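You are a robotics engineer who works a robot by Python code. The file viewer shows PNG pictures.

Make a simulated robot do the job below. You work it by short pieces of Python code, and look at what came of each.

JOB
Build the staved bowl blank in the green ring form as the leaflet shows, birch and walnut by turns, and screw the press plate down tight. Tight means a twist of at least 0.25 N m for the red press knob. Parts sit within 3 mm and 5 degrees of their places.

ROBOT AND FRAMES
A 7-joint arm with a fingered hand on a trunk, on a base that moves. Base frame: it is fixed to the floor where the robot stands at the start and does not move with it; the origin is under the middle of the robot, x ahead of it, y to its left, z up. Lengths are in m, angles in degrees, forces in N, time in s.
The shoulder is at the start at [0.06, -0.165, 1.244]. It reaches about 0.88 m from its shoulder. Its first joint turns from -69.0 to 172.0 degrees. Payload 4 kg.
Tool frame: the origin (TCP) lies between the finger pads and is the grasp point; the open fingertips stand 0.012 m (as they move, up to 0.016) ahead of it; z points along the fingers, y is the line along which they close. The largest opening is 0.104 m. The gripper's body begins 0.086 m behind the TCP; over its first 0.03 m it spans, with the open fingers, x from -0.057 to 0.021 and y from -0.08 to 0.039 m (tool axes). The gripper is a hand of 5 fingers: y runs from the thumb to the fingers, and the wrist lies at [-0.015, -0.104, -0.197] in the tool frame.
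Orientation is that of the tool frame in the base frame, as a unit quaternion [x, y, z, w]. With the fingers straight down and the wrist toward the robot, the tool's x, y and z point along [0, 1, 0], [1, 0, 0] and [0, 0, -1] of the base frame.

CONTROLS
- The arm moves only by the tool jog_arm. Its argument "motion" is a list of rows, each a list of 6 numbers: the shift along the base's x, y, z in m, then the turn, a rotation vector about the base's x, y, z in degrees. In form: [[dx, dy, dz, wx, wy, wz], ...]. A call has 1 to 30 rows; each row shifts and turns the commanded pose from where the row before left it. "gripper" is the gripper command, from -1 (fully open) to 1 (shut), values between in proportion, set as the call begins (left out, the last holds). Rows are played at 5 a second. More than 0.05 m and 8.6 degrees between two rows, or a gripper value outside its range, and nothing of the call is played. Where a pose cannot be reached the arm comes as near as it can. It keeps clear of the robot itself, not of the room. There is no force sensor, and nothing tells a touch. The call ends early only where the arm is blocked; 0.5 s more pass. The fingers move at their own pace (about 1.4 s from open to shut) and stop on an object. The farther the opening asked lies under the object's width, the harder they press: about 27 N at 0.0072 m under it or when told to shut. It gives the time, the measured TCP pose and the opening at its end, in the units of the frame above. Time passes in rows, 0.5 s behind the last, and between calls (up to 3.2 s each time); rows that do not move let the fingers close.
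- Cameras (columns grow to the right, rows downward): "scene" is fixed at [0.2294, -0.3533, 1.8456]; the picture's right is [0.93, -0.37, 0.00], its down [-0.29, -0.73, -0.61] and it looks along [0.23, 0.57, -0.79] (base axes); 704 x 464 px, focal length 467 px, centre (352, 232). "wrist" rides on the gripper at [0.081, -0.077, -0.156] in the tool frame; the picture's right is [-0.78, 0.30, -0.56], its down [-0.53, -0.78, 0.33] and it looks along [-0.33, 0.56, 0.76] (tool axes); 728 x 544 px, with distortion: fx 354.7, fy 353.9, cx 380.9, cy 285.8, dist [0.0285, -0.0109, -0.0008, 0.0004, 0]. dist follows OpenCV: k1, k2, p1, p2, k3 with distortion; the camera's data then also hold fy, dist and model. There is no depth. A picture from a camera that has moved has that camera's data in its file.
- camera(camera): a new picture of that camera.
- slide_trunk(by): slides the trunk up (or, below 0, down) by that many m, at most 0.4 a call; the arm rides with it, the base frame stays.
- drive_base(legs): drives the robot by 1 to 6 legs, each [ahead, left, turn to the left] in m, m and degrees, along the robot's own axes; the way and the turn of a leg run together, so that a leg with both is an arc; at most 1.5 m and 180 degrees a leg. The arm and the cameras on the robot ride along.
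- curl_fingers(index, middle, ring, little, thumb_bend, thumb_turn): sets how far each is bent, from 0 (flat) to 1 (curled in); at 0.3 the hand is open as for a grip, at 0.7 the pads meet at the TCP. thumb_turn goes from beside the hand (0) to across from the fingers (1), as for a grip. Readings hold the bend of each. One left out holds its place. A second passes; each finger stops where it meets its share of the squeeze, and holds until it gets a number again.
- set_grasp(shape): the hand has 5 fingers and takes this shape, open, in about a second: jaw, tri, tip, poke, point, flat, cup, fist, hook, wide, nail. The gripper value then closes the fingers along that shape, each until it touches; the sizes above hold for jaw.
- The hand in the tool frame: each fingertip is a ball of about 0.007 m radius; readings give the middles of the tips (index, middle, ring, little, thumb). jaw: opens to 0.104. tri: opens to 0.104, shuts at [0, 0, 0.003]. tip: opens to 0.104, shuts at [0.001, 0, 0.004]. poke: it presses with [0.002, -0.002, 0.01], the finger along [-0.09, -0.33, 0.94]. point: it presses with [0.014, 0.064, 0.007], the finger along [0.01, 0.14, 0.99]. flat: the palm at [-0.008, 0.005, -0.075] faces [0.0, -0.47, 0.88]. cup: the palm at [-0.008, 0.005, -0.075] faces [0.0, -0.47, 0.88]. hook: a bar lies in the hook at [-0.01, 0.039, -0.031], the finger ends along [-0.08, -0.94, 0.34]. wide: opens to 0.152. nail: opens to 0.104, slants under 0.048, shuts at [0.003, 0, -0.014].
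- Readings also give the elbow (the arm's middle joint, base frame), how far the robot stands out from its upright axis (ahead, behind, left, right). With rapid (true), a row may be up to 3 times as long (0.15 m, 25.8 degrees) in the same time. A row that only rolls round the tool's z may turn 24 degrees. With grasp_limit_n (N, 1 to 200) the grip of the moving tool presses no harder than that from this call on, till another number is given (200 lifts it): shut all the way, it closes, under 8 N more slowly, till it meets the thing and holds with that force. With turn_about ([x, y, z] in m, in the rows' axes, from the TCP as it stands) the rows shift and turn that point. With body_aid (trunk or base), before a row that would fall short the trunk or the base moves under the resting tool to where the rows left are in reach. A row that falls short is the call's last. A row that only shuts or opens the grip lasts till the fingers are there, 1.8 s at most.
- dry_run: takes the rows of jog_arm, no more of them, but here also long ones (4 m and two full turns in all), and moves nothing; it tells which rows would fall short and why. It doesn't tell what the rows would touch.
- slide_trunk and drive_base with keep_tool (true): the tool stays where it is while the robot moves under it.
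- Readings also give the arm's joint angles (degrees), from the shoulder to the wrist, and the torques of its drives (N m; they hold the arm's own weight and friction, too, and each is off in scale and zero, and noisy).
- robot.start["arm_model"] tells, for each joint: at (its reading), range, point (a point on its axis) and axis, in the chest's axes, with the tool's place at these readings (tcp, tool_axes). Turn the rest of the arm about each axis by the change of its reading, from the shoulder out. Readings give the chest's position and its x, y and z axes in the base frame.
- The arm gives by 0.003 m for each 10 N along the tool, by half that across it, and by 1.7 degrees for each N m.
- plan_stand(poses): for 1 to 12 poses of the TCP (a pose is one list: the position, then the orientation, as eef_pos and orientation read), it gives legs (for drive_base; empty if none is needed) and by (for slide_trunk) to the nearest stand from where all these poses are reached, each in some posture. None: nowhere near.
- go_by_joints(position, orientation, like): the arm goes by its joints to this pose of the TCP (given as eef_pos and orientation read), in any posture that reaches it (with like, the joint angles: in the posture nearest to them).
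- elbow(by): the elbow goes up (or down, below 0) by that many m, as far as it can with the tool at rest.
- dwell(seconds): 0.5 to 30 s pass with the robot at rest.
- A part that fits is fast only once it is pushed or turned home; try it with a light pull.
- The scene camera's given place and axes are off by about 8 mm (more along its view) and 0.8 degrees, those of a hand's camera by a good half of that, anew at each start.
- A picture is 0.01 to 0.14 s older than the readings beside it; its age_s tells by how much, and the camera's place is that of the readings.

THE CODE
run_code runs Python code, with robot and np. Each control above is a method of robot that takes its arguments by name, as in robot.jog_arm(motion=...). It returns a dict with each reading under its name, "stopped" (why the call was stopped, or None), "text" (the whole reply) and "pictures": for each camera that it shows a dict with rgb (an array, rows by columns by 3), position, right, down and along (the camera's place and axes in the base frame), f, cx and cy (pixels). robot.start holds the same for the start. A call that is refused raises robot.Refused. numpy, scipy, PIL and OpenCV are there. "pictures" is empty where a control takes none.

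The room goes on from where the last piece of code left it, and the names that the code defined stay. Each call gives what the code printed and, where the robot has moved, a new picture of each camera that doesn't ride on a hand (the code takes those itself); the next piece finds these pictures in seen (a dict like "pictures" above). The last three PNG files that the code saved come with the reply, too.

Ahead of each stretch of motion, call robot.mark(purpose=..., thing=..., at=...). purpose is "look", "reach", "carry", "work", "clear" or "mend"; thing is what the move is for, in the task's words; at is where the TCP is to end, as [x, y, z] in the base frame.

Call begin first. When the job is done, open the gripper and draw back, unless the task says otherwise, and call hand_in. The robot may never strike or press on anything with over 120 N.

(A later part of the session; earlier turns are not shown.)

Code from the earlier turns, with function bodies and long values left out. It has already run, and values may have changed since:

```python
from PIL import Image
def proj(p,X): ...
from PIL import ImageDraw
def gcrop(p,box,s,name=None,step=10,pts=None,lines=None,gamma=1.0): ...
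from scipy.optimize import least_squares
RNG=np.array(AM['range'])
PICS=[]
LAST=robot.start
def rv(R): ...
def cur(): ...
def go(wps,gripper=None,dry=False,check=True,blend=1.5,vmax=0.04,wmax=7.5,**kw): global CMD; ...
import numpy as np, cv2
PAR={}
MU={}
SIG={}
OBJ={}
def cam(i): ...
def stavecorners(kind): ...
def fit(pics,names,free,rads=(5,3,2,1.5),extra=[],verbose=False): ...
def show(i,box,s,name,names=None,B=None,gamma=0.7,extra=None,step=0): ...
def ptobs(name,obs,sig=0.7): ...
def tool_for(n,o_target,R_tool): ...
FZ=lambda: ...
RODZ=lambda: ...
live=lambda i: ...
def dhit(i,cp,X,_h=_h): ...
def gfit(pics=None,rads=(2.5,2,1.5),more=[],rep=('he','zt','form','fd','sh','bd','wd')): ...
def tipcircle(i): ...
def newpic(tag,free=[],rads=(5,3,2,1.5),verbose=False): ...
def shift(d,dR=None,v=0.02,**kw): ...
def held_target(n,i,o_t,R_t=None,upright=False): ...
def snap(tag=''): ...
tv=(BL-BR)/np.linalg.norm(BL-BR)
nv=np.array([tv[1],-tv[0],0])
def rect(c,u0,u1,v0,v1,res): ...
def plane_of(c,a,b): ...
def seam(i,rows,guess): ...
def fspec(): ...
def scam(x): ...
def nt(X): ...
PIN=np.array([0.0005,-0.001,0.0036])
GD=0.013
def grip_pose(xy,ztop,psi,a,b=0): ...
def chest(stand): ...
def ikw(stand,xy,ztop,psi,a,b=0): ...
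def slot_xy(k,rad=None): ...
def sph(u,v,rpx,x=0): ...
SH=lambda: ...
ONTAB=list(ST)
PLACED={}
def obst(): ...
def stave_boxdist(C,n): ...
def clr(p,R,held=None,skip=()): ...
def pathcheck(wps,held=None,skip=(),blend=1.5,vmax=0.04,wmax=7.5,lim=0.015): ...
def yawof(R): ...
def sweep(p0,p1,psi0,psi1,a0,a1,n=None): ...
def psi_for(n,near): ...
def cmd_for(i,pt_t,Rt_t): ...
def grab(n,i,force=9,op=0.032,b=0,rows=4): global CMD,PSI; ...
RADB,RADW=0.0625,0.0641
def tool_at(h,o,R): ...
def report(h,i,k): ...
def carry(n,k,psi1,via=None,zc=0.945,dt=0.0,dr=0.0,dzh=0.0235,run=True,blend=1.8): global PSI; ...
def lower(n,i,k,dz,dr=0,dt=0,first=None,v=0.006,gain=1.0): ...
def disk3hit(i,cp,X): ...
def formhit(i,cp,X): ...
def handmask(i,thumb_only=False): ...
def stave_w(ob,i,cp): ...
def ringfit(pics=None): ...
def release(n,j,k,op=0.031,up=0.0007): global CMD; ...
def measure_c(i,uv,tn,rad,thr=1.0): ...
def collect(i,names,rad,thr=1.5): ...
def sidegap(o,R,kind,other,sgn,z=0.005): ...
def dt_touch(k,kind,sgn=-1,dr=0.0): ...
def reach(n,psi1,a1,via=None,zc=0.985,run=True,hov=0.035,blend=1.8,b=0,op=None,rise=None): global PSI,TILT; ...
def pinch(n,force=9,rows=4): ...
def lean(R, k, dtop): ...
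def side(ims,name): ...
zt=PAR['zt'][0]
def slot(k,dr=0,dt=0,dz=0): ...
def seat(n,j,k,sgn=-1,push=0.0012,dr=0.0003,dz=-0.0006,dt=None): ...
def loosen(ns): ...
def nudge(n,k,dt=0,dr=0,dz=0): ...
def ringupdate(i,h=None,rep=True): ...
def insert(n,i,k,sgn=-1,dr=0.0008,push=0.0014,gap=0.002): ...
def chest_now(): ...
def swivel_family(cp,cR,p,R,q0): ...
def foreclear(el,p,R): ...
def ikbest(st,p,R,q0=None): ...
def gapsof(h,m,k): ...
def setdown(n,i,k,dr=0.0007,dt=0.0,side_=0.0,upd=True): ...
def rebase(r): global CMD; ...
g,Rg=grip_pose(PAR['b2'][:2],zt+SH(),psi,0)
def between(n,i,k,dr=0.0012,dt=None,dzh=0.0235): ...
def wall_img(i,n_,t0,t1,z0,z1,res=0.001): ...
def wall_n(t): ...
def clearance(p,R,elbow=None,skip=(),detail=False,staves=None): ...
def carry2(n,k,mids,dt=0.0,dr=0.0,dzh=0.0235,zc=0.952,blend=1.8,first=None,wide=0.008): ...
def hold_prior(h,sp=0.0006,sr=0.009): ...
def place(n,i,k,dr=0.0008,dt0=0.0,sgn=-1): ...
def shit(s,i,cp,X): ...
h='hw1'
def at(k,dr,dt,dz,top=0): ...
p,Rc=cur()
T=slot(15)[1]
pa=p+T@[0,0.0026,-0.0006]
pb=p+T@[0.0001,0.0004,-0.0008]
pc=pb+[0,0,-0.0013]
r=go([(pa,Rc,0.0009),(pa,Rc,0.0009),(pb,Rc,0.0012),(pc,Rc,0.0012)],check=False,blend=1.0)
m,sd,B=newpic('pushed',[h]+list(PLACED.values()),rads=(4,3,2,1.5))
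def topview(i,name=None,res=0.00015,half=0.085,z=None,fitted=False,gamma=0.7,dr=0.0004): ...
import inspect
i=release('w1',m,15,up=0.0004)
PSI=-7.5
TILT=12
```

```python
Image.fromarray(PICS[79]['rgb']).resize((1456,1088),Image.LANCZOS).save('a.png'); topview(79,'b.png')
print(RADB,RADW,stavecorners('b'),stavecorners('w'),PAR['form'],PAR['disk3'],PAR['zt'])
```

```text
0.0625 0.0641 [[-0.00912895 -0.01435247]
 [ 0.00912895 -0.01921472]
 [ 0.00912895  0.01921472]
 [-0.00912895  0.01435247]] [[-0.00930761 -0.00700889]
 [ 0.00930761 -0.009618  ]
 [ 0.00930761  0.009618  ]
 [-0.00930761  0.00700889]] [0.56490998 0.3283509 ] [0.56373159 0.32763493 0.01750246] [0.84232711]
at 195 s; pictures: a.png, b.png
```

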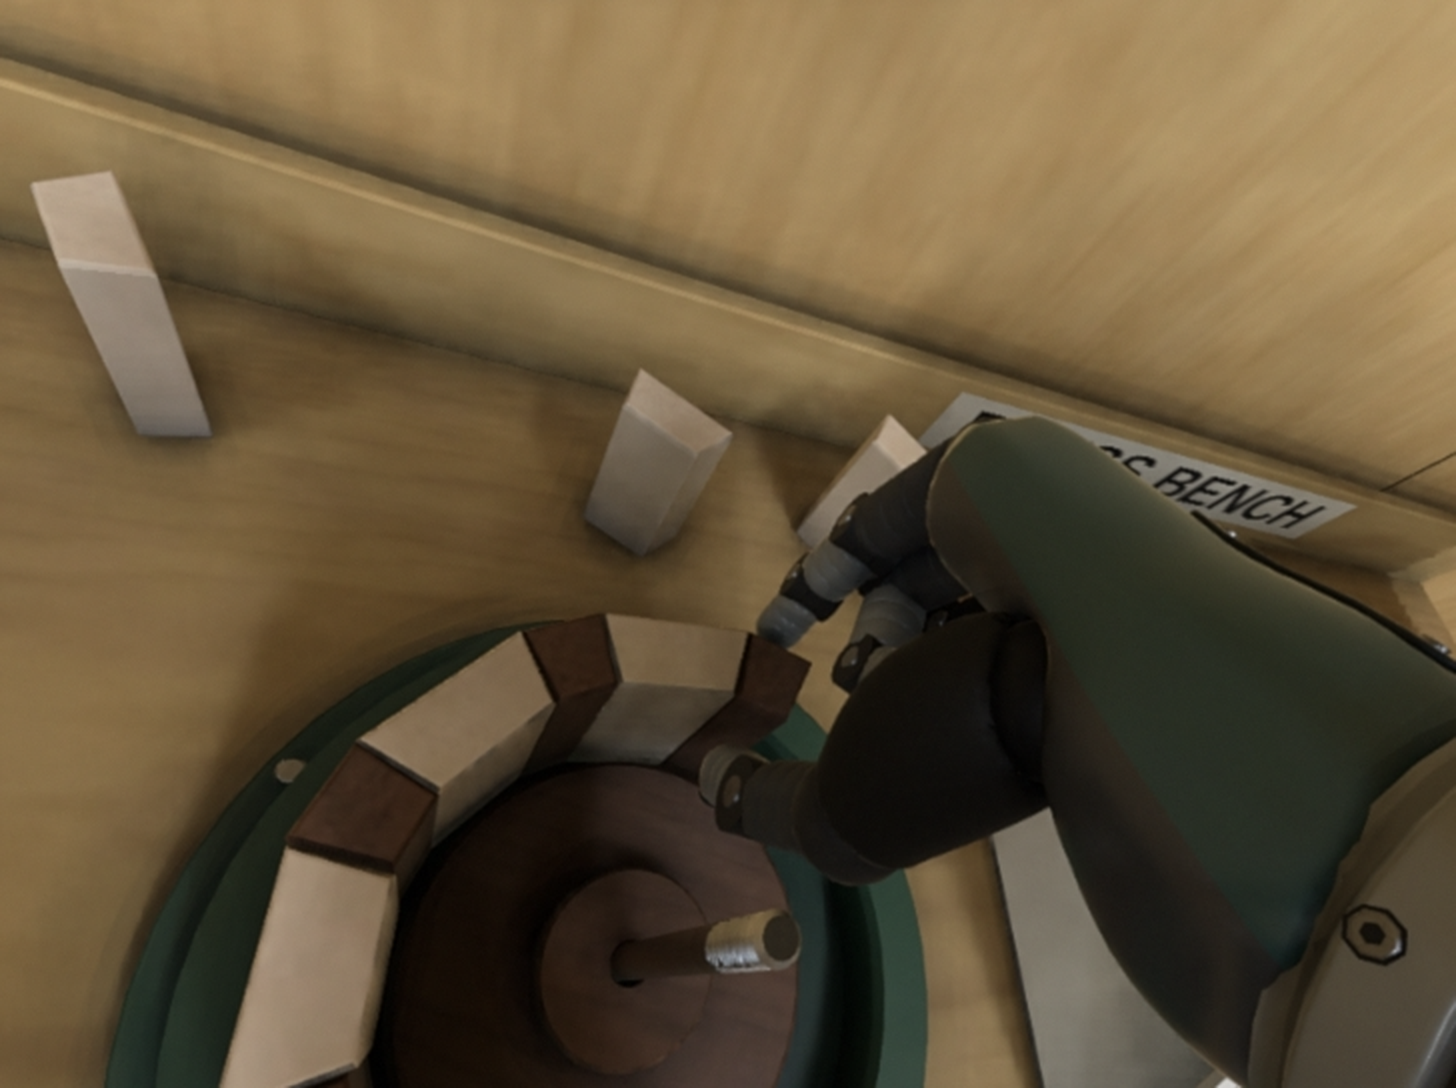

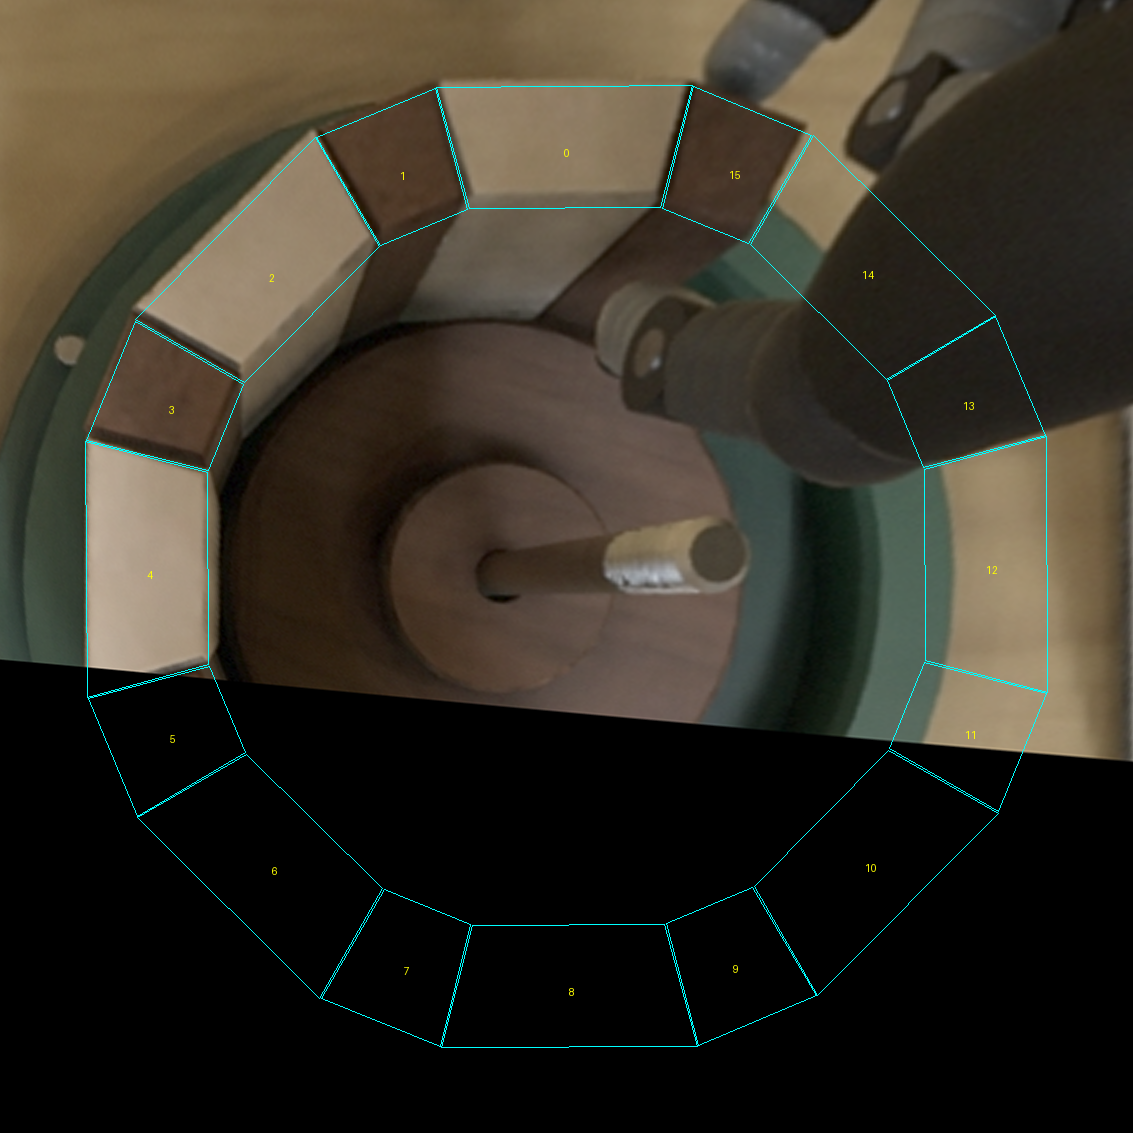

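```python
i=reach('b1',-83,20,via=[(0.70*nv+0.40*tv)[:2]])
show(i,None,1.5,'a.png',names=['b1'])
g,Rg=grip_pose(PAR['b1'][:2],zt+SH(),PSI,TILT); print(PSI,{k:round(v*1e3,1) for k,v in clr(g,Rg,skip=['b1']).items() if v<0.05})
```

```text
path 20 rows; reach True  {'rod': (np.float64(11.2), 0), 'pb4': (np.float64(5.3), 0), 'pw1': (np.float64(5.7), 1)}
rows 19 at [0.5838 0.8514 0.9327] err mm [ 1.8  0.7 -2.3] deg [-0.07  0.15  0.16] w 0.0297 q [81.6, -8.3, -102.1, 62.4, -116.0, 110.8, -5.0]
pic 80 hover b1 [0.5838 0.8514 0.9327]
80 b1 56 / 57 med 0.24 | 
b1 moved [0.1 0.4 0.5]
Traceback (most recent call last):
  File "code87", line 2, in <module>
    show(i,None,1.5,'a.png',names=['b1'])
    ~~~~^^^^^^^^^^^^^^^^^^^^^^^^^^^^^^^^^
  File "code3", line 6, in gcrop
    x0,y0,x1,y1=box
    ^^^^^^^^^^^
TypeError: cannot unpack non-iterable NoneType object
at 199 s; pictures: scene
```

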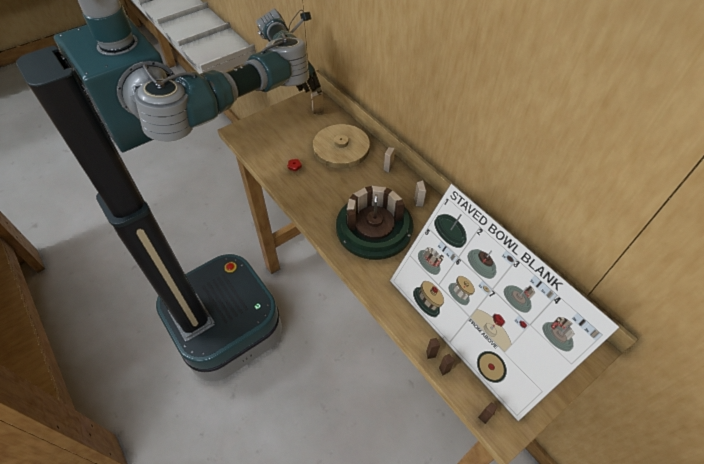

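```python
show(i,(0,0,728,544),2,'a.png',names=['b1'])
g,Rg=grip_pose(PAR['b1'][:2],zt+SH(),PSI,TILT); print(PSI,{k:round(v*1e3,1) for k,v in clr(g,Rg,skip=['b1']).items() if v<0.05})
```

```text
-83.1889012128214 {'wall': np.float64(34.3)}
at 199 s; pictures: a.png
```

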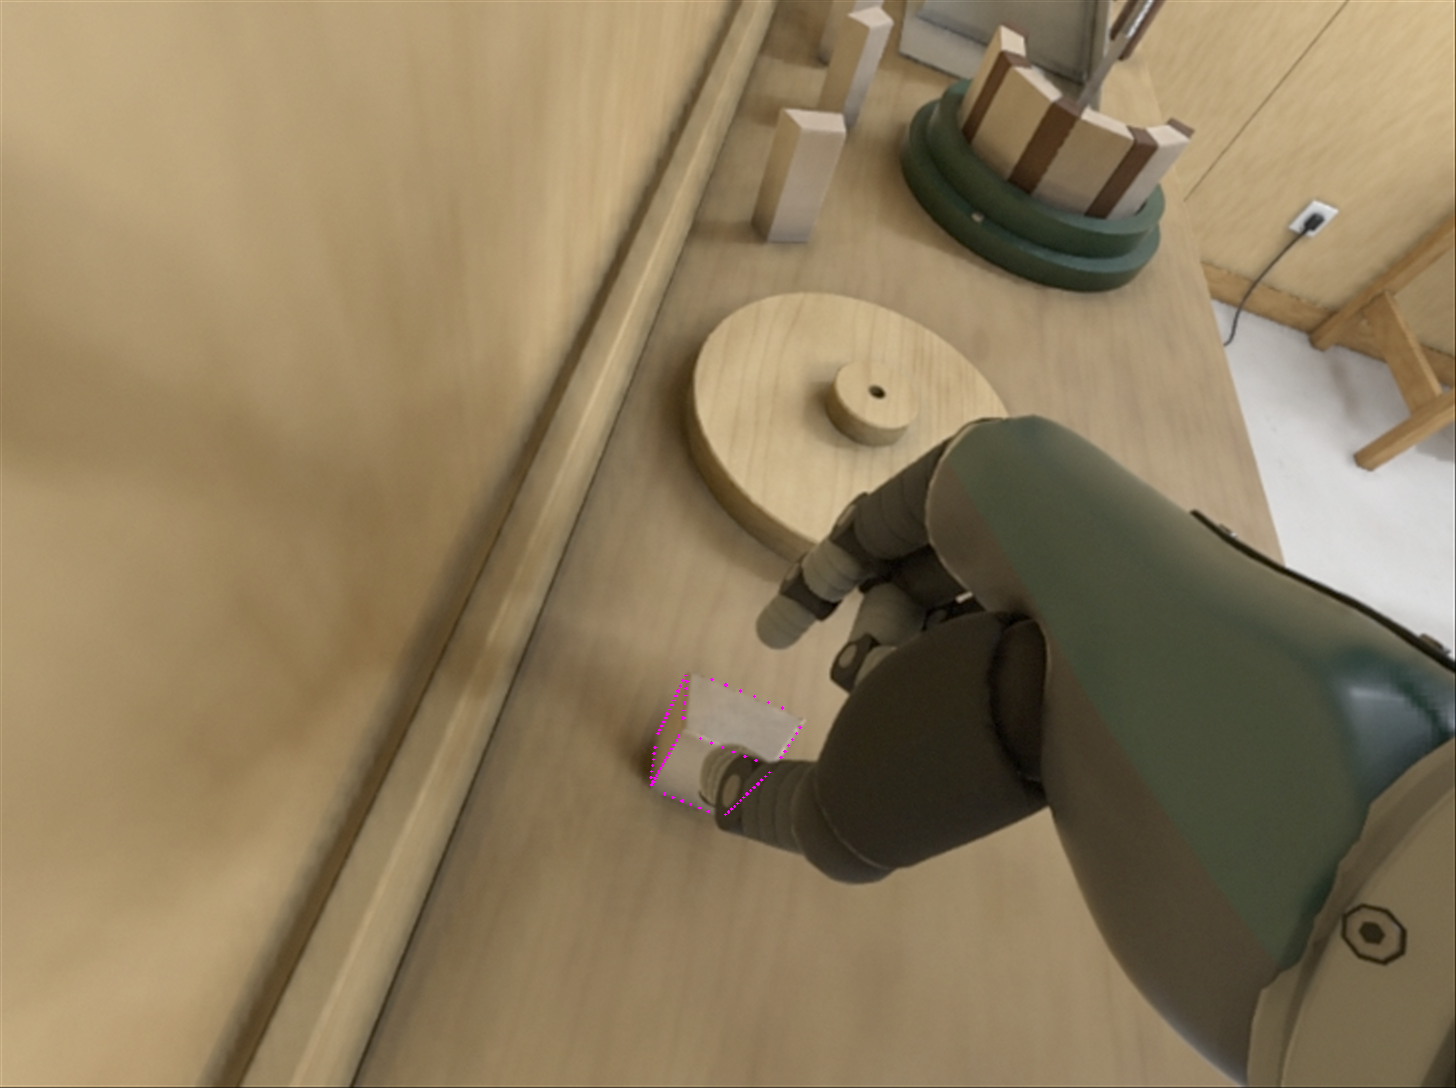

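```python
j=grab('b1',i); k_=pinch('b1',force=10); show(k_,(200,200,560,500),3,'a.png',names=['hb1'])
ph,Rh=tool_at('hb1',*slot(14)); print({k:round(v*1e3,1) for k,v in clr(ph,Rh,held='hb1').items() if v<0.05})
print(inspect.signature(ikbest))
```

```text
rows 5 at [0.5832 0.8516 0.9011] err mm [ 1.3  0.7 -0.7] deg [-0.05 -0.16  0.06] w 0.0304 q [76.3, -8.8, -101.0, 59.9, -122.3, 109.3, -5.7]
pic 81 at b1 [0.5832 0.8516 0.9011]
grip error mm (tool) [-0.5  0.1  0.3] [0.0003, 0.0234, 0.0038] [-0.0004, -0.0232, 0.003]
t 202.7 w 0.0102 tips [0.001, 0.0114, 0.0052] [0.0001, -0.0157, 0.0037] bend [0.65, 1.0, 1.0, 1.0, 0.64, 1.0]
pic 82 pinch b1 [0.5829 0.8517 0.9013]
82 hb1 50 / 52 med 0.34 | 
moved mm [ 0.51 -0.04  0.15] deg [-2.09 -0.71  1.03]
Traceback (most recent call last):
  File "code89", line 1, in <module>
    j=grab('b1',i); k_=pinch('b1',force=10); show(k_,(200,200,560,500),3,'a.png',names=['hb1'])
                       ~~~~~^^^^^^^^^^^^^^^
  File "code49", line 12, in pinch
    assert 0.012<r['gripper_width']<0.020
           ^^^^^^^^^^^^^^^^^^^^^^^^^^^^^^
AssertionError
at 203 s; pictures: scene
```

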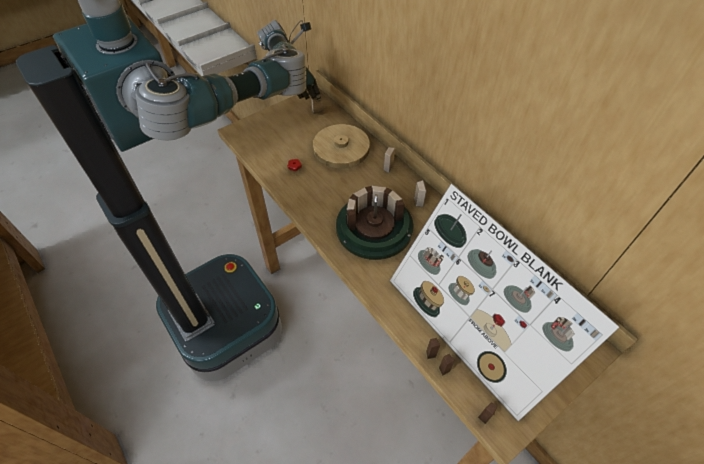

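```python
show(82,(280,260,480,460),5,'a.png',names=['hb1']); gcrop(PICS[81]['rgb'],(280,260,480,460),5).save('b.png') if False else None
Image.fromarray(PICS[81]['rgb'][260:460,280:480]).resize((1000,1000),Image.LANCZOS).save('b.png')
Image.fromarray(PICS[82]['rgb'][260:460,280:480]).resize((1000,1000),Image.LANCZOS).save('c.png')
print(PAR['hb1'],PAR['hw1'],GD,PIN); print(LAST['text'])
```

```text
[-0.01816424 -0.00074406  0.05482737 -0.02915009  0.00757628 -0.03007664] [-0.01027216 -0.00339621  0.05822424  0.04135255 -0.01305229  0.03573932] 0.013 [ 0.0005 -0.001   0.0036]
t: 202.7
eef_pos: [0.5829, 0.8517, 0.9013]
orientation: [0.982, 0.063, 0.177, -0.012]
gripper_width: 0.0102
shape: tip
bend: [0.65, 1.0, 1.0, 1.0, 0.64, 1.0]
fingertips: [[0.001, 0.0114, 0.0052], [-0.0079, -0.0031, -0.0574], [-0.0247, -0.007, -0.0646], [-0.0377, -0.0066, -0.0704], [0.0001, -0.0157, 0.0037]]
joint angles: [76.3, -8.8, -101.0, 60.0, -122.2, 109.3, -5.7]
joint torques: [19.19, -3.08, 5.65, 0.71, -0.57, 0.92, -0.09]
elbow: [0.4417, 0.6381, 1.1624]
joints allow a turn about the tool's z of: [210.0, -130.0]
trunk travel left (down, up): [-0.74, 0.17]
robot x, y, heading: [0.0486, 0.6283, 14.8]
stands out: [0.587, 0.24, 0.25, 0.24]
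chest position: [0.0528, 0.6289, 1.2456]
chest axes: [[0.9662, 0.2579, -0.0031], [-0.2579, 0.9662, 0.0002], [0.0031, 0.0006, 1.0]]
at 203 s; pictures: a.png, b.png, c.png
```

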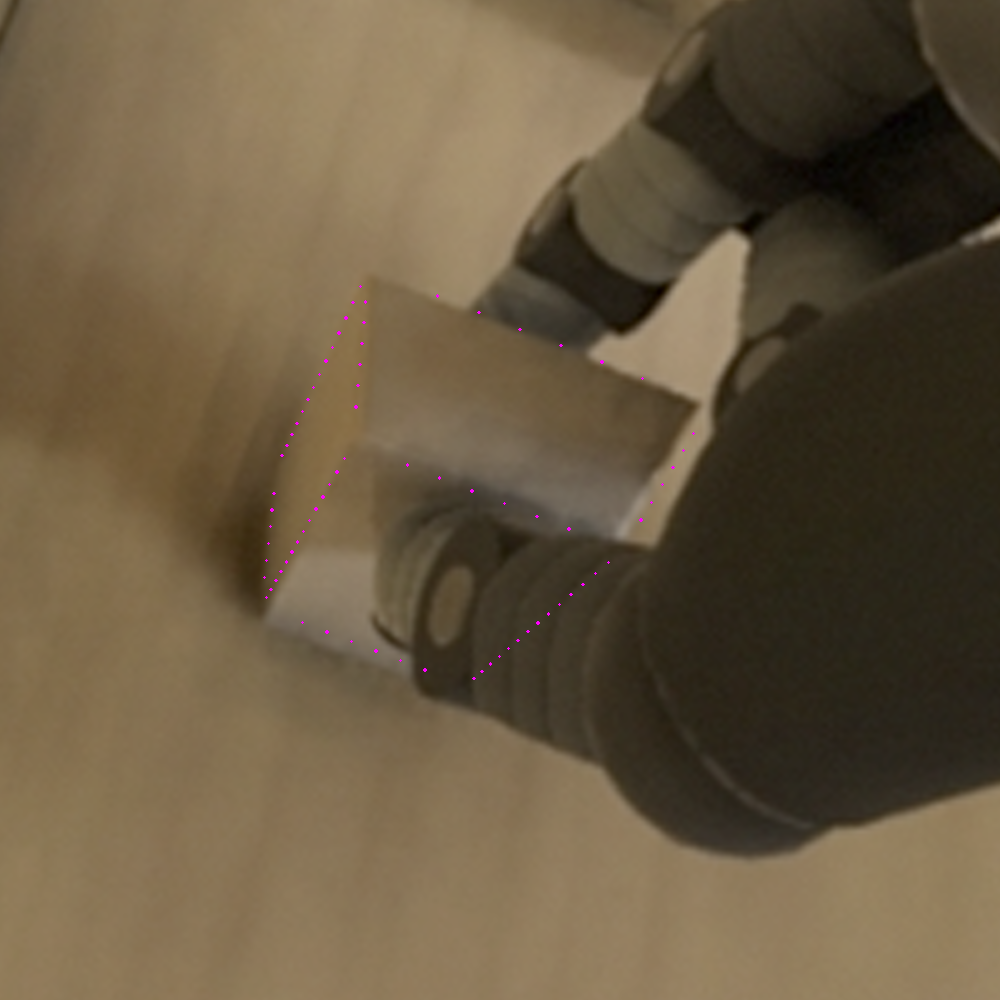

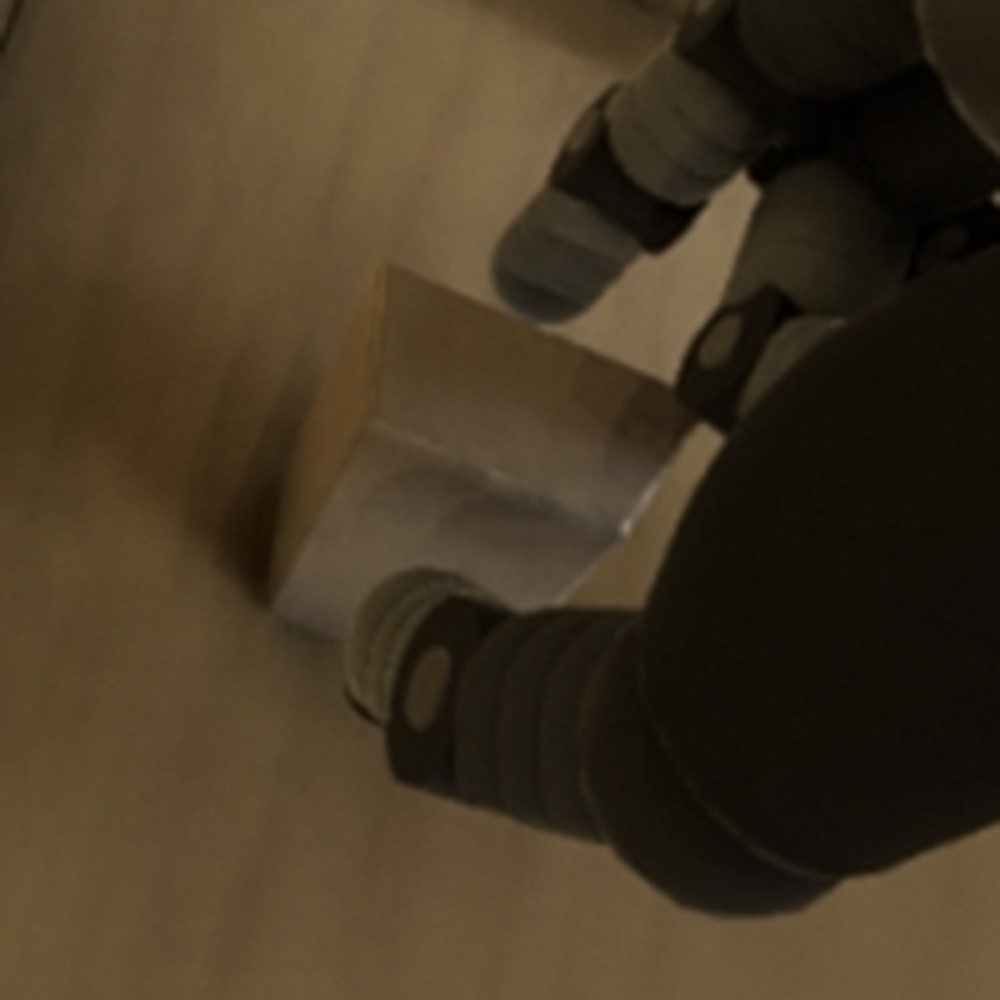

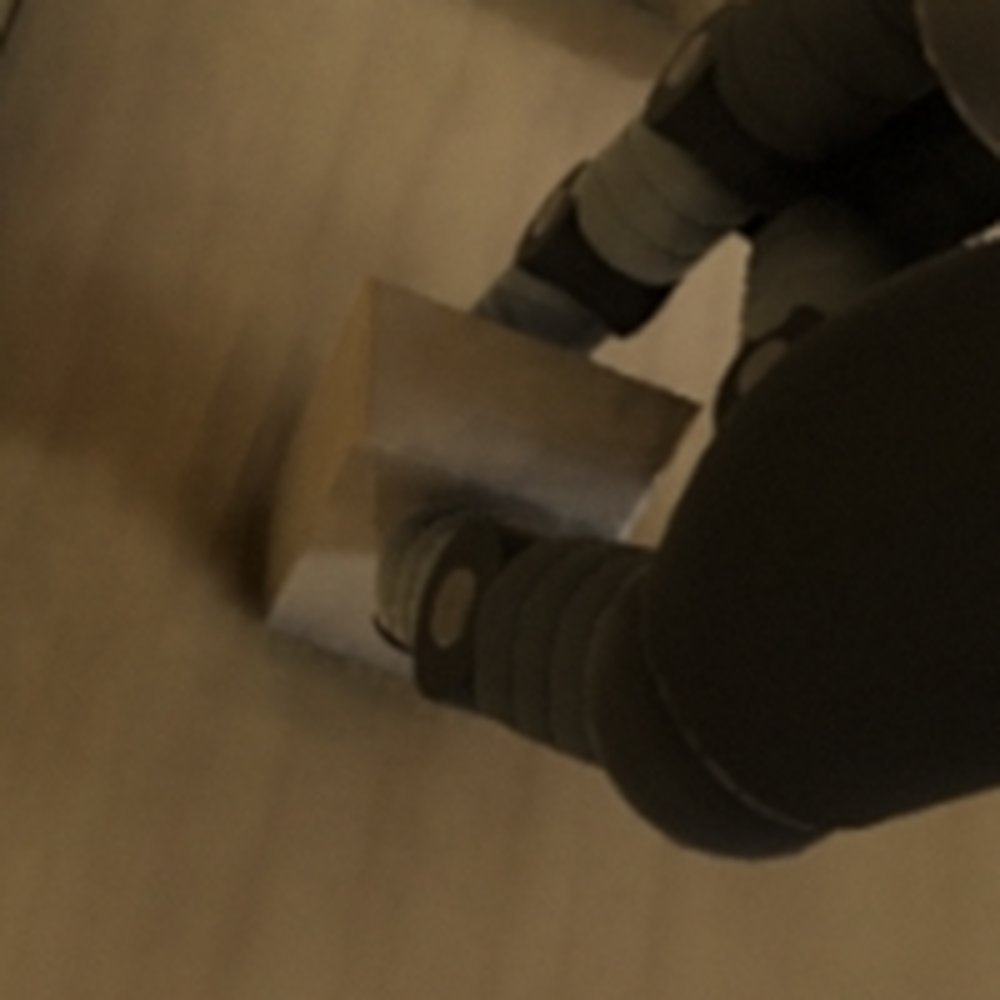

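```python
src=inspect.getsource(pinch).replace('0.012<r','0.0085<r'); exec(src)
ph,Rh=tool_at('hb1',*slot(14)); print({k:round(v*1e3,1) for k,v in clr(ph,Rh,held='hb1').items() if v<0.05})
print(robot.dry_run(motion=[list(np.r_[ph-cur()[0]+[0,0,0.02],rv(Rh@cur()[1].T)])])['text'])
```

```text
{'leaf': np.float64(35.5), 'rod': np.float64(16.6), 'pb4': np.float64(17.6), 'pw4': np.float64(31.4), 'pb3': np.float64(46.6), 'pw1': np.float64(8.5), 'h-pb4': np.float64(14.6), 'h-pw4': np.float64(40.1), 'h-pb3': np.float64(47.9), 'h-pw1': np.float64(1.3), 'h-rod': np.float64(49.4), 'h-ring': np.float64(0.1)}
every row is in reach
fingertips at the last pose, as now bent (base frame): [[0.633, 0.291, 0.932], [0.607, 0.272, 0.988], [0.595, 0.257, 0.99], [0.588, 0.246, 0.99], [0.608, 0.304, 0.935]]
at 203 s; pictures: scene
```

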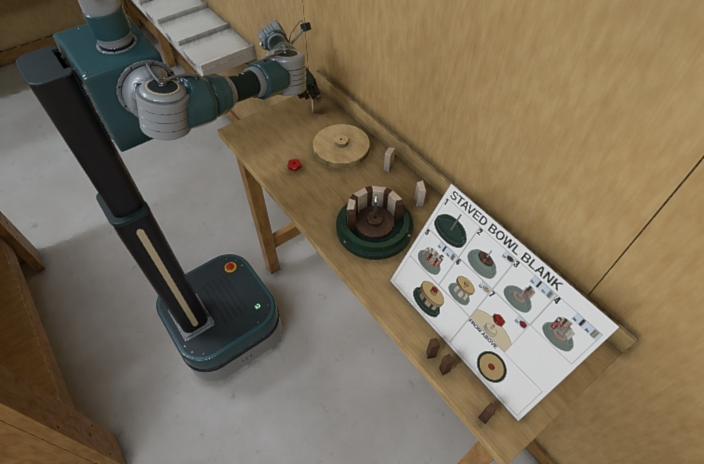

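```python
def forecheck(p,R,q0=None,st=None):
    cp,cR=chest_now() if st is None else chest(st)
    for q,el in swivel_family(cp,cR,p,R,np.array(q0 or LAST['joint angles'],float))[::2]:
        print(q.round(0),'el',el.round(2),'fore %.0f'%(foreclear(el,p,R)*1e3),'marg %.0f'%np.minimum(q-RNG[:,0],RNG[:,1]-q).min())
forecheck(ph,Rh,[60,15,-100,80,-100,90,0])
```

```text
[ 116.   96. -139.  106. -133.   39.  -94.] el [0.22 0.16 1.22] fore 126 marg 8
[ 101.   95. -126.  106. -133.   37.  -91.] el [0.23 0.16 1.23] fore 126 marg 21
[  87.   94. -112.  106. -133.   36.  -90.] el [0.23 0.16 1.24] fore 126 marg 31
[  72.   94.  -99.  106. -134.   35.  -88.] el [0.23 0.16 1.25] fore 126 marg 30
[  57.   94.  -85.  106. -134.   35.  -87.] el [0.24 0.16 1.25] fore 126 marg 30
[  43.   94.  -72.  106. -134.   34.  -86.] el [0.24 0.16 1.26] fore 126 marg 30
[  28.   95.  -58.  106. -135.   33.  -84.] el [0.24 0.16 1.26] fore 126 marg 29
[  14.   96.  -45.  106. -136.   32.  -82.] el [0.25 0.16 1.27] fore 126 marg 28
[  -1.   98.  -33.  106. -137.   29.  -77.] el [0.25 0.17 1.28] fore 126 marg 27
[ -14.  103.  -24.  106. -141.   26.  -68.] el [0.27 0.18 1.31] fore 126 marg 23
[ -23.  109.  -20.  106. -149.   22.  -55.] el [0.29 0.19 1.33] fore 126 marg 15
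at 203 s; pictures: none, as the robot has not moved
```

```python
i=carry2('b1',14,mids=[(0.735,0.50,0.3),(0.715,0.24,0.8)],dt=-0.0025,dr=0.0005,wide=-0.008)
if i is not None:
    PSI=-30; TILT=20; ringupdate(i,'hb1'); report('hb1',i,14); print(gapsof('hb1',i,14)); show(i,(100,150,560,544),2.5,'a.png',names=['hb1','pw1','pb4'])
```

```text
path 24 rows; reach True  {'h-pw1': (np.float64(3.9), 23), 'h-ring': (np.float64(5.3), 23)}
rows 24 at [0.6195 0.2921 0.9415] err mm [-0.2  0.4 -0.2] deg [-0.01 -0.02 -0.21] w 0.0109 q [106.0, 97.1, -125.1, 109.4, -132.2, 44.4, -91.8]
pic 83 over slot 14 [0.6195 0.2921 0.9415]
hb1 slot 14: foot rad 1.34 tan -1.69 z 22.56 | top rad 1.07 tan -1.16 | yaw -3.20
in hand change [  1.2   0.3   0.  -10.2 -10.1  11.4]
ring (rad,tan,yaw): 0:(1.8,0.4,0.1) 1:(1.8,-0.6,-0.2) 2:(1.8,-0.7,0.3) 3:(1.5,-1.9,1.4) 4:(0.7,0.2,-1.6) 5:(1.9,-0.2,-0.5) 6:(1.0,-0.6,-1.2) 7:(0.0,-0.9,2.9) 15:(1.5,1.1,-1.1) disk [-1.6 -0.4]
hb1 slot 14: foot rad 0.80 tan -1.75 z 22.61 | top rad 0.83 tan -1.15 | yaw -2.86
{1: [np.float64(3.5), np.float64(3.1)]}
at 209 s; pictures: scene, a.png
```

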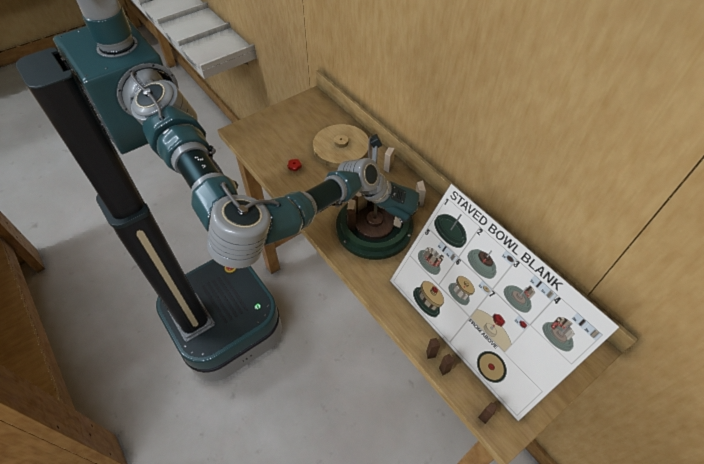

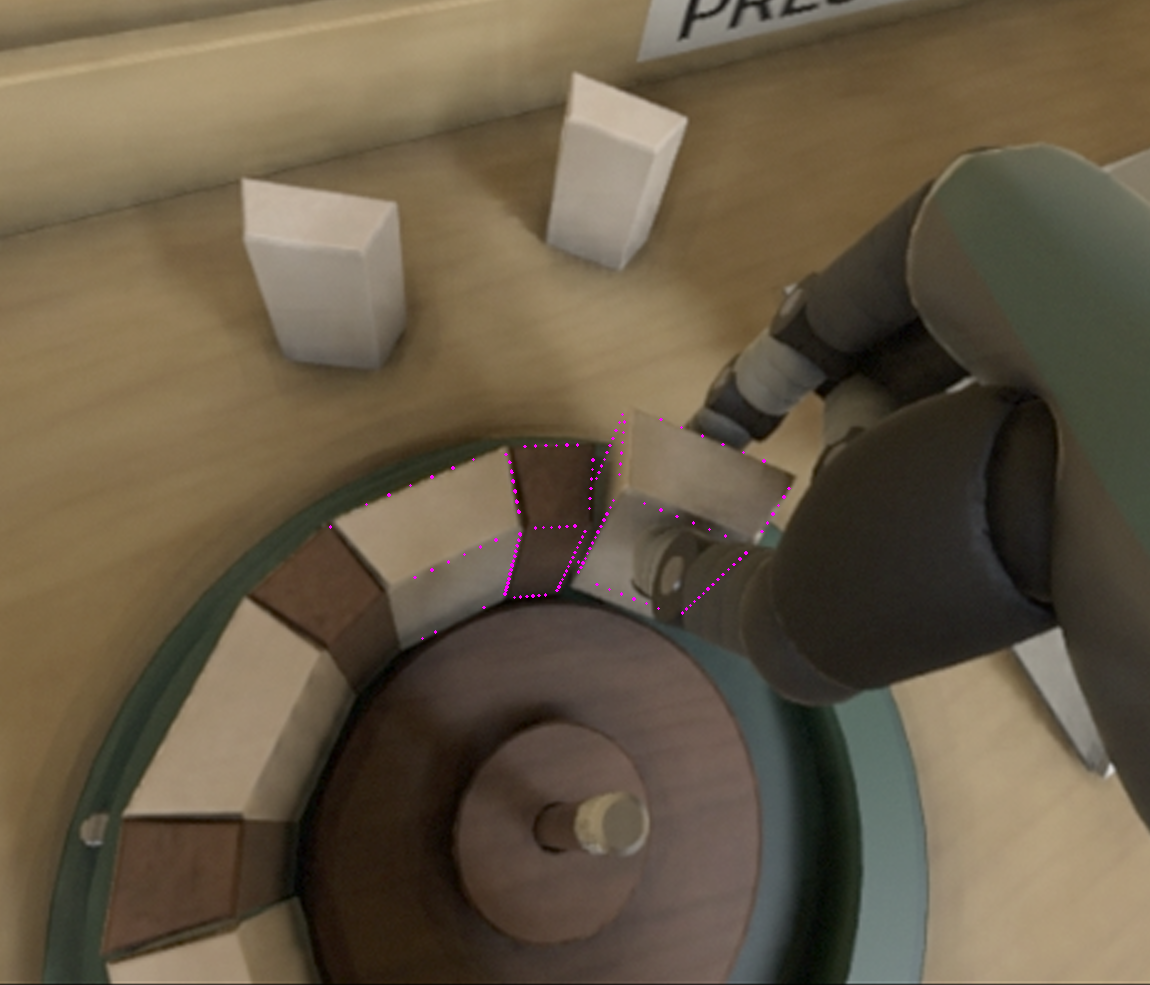

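```python
show(83,(310,290,450,430),7,'a.png',names=['hb1','pw1']); 
Image.fromarray((255*(PICS[83]['rgb'][290:430,310:450]/255.)**0.7).astype(np.uint8)).resize((980,980),Image.LANCZOS).save('b.png')
print(PAR['c83'],PAR['c82'],PAR['hb1'],MU['hb1'],SIG['hb1'])
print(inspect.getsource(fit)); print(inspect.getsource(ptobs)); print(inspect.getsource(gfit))
```

```text
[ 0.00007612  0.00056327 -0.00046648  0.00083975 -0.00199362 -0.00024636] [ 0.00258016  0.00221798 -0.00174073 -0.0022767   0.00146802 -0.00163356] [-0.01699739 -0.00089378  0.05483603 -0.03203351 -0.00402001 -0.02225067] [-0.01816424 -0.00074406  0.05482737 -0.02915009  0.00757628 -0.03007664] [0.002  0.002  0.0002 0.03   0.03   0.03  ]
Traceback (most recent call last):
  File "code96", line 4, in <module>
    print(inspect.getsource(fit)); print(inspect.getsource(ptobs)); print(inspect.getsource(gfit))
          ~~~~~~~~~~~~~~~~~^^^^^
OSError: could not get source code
at 209 s; pictures: a.png, b.png
```

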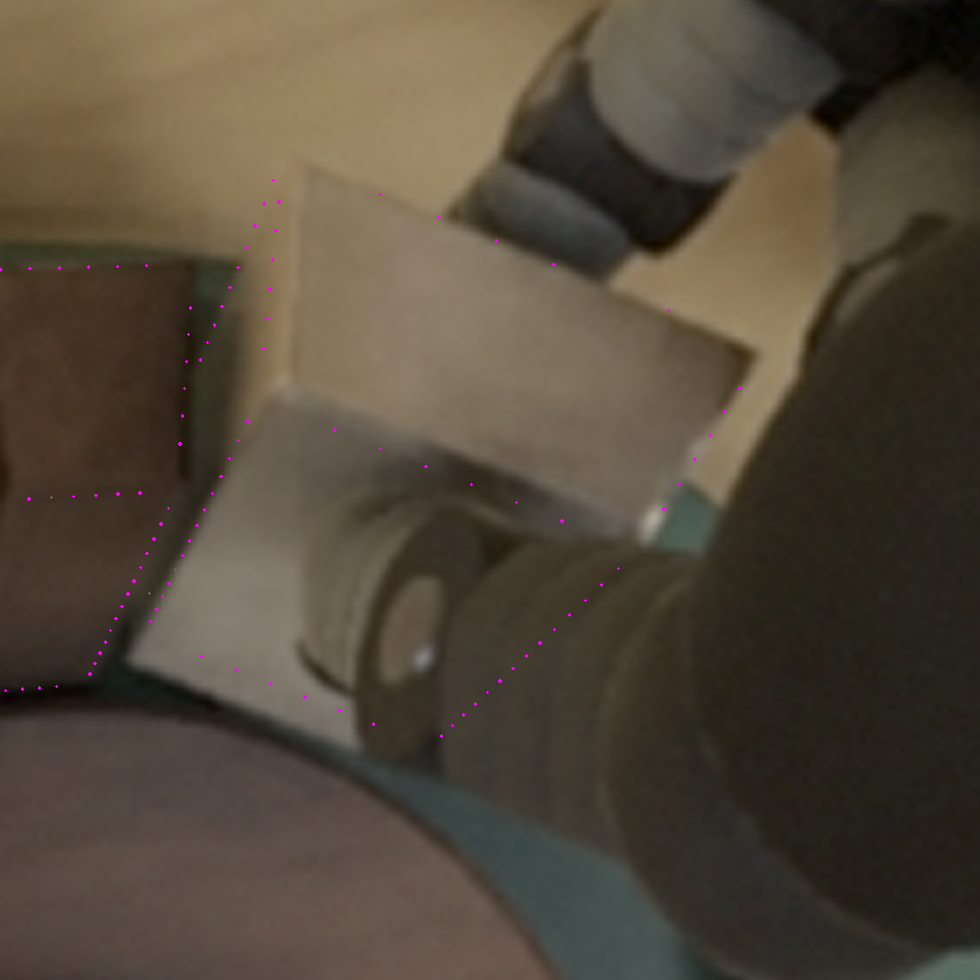

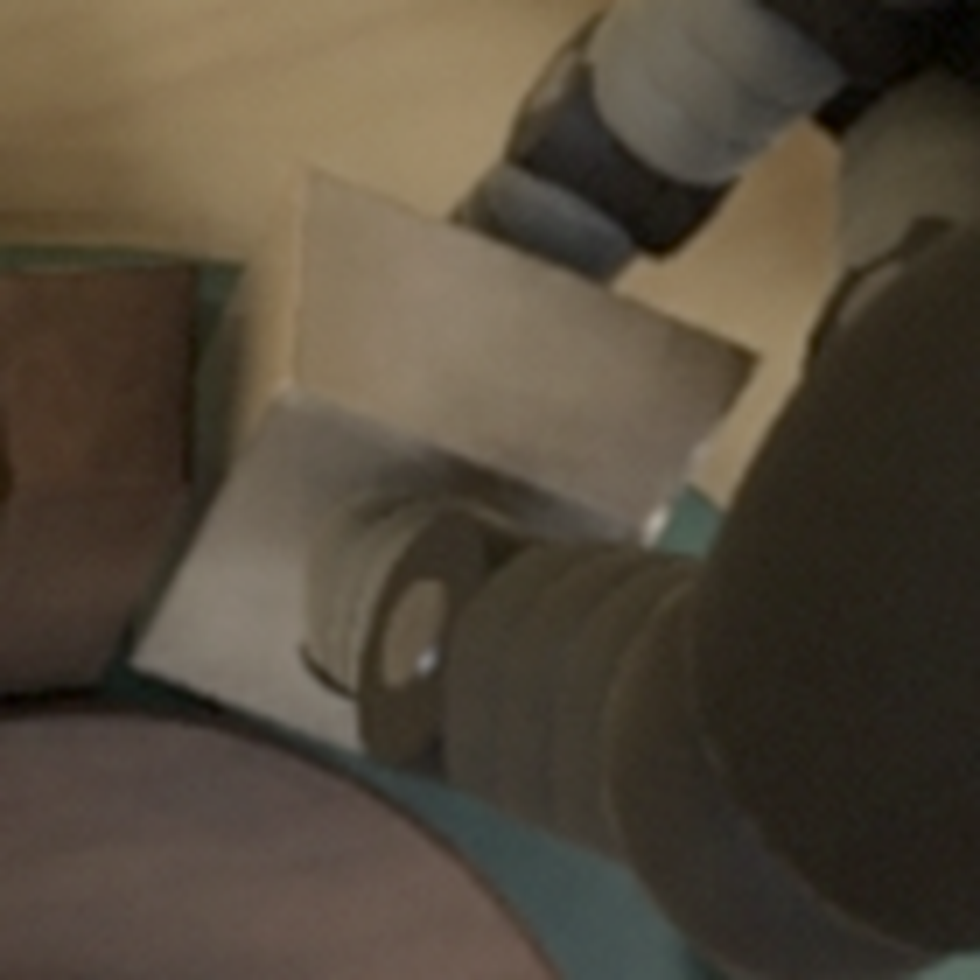

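```python
def cornerfit(h,i,obs,sig=0.7):
    """obs: list of (corner index, height share, (u,v))"""
    K=stavecorners(OBJ[h].kind); x0=PAR[h].copy()
    def f(x):
        PAR[h]=x; o,R=OBJ[h].frame(i); P=np.array([o+R@np.r_[K[c],s*SH()] for c,s,_ in obs])
        return np.r_[((proj(cam(i),P)-np.array([u for _,_,u in obs]))/sig).ravel(),(x-MU[h])/np.array([.003,.003,.0005,.05,.05,.05])]
    s=least_squares(f,x0,x_scale=[.001]*3+[.01]*3); PAR[h]=s.x; print((s.fun[:-6]*sig).round(1),((s.x-MU[h])*1e3).round(1))
z=lambda X,Y:(310+X/7,290+Y/7)
cornerfit('hb1',83,[(2,1,z(300,160)),(1,1,z(760,355)),(3,1,z(285,385)),(0,1,z(648,535)),(3,0,z(126,660))])
report('hb1',83,14); show(83,(310,290,450,430),7,'a.png',names=['hb1','pw1'])
sv=PAR['hb1'].copy(); hold_prior('hb1',0.0006,0.012); fit([83],['hb1'],['hb1'],rads=(1.5,1.2),verbose=True); report('hb1',83,14); show(83,(310,290,450,430),7,'b.png',names=['hb1','pw1'])
```

```text
[-0.2 -1.3  1.6 -0.9 -1.3  0.5  0.4  1.1  0.1  0.2] [ 1.5 -3.2  0.7 54.6  9.2 30.8]
hb1 slot 14: foot rad -2.24 tan -1.02 z 22.15 | top rad 1.88 tan -2.06 | yaw -2.98
83 hb1 46 / 50 med 0.24 | 
hb1 slot 14: foot rad -2.12 tan -1.05 z 22.11 | top rad 1.52 tan -1.64 | yaw -3.03
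at 209 s; pictures: a.png, b.png
```

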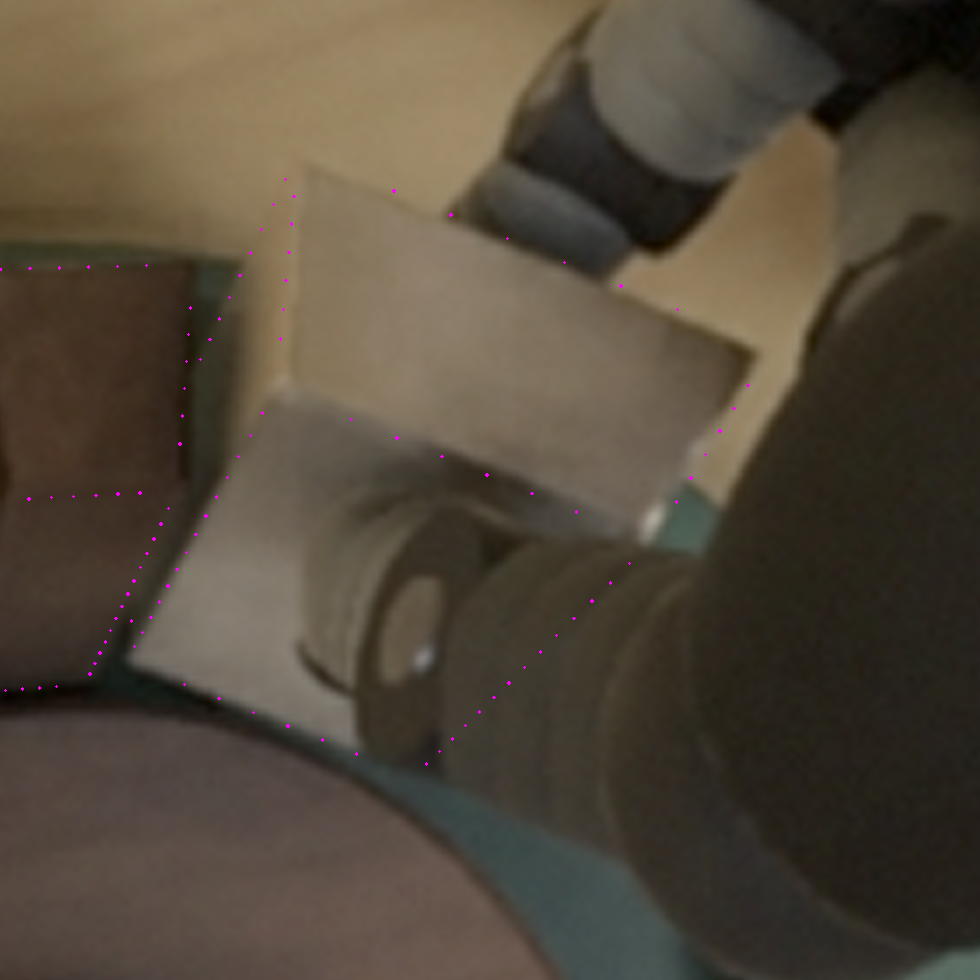

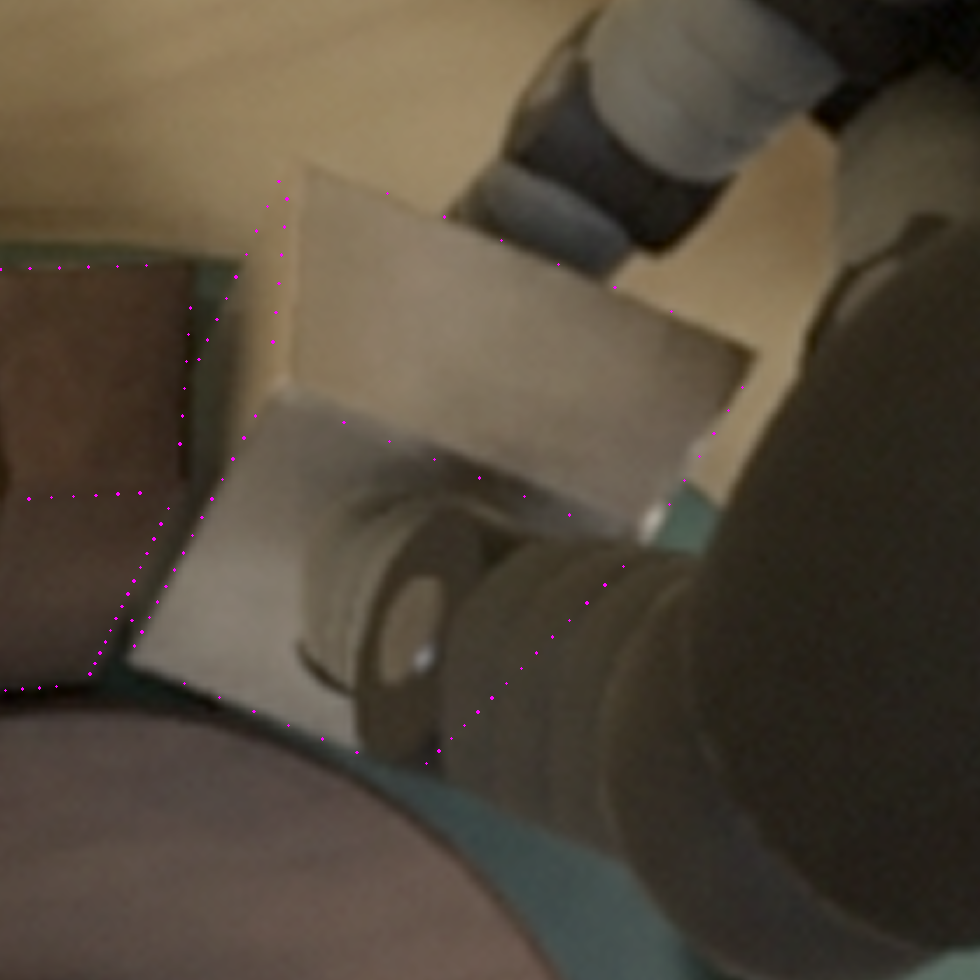

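```python
hold_prior('hb1',0.001,0.02)
print(dt_touch(14,'b',1,0.0008))
m,good=setdown('b1',83,14,dr=0.0008,dt=0.0002,side_=-0.0012,upd=False)
show(m,(280,260,480,460),5,'a.png',names=['hb1','pw1']); print(good)
```

```text
0.001509048582390417
rows 7 at [0.6219 0.294  0.9183] err mm [ 1.3  0.6 -1. ] deg [ 0.04 -0.25 -0.04] w 0.011 q [100.6, 95.3, -126.3, 108.3, -141.2, 37.6, -85.9]
pic 84 down 14 [0.6219 0.294  0.9183]
hb1 slot 14: foot rad 0.73 tan 0.81 z 0.12 | top rad 1.18 tan 0.55 | yaw -0.35
pw1 slot 15: foot rad 1.41 tan 1.19 z -0.00 | top rad 1.46 tan 1.29 | yaw 0.43
in hand change [-0.  -0.2  0.1  2.9  3.4 14.3] dtq -1.3 gaps {1: [np.float64(0.9), np.float64(1.3)]}
True
at 210 s; pictures: scene, a.png
```

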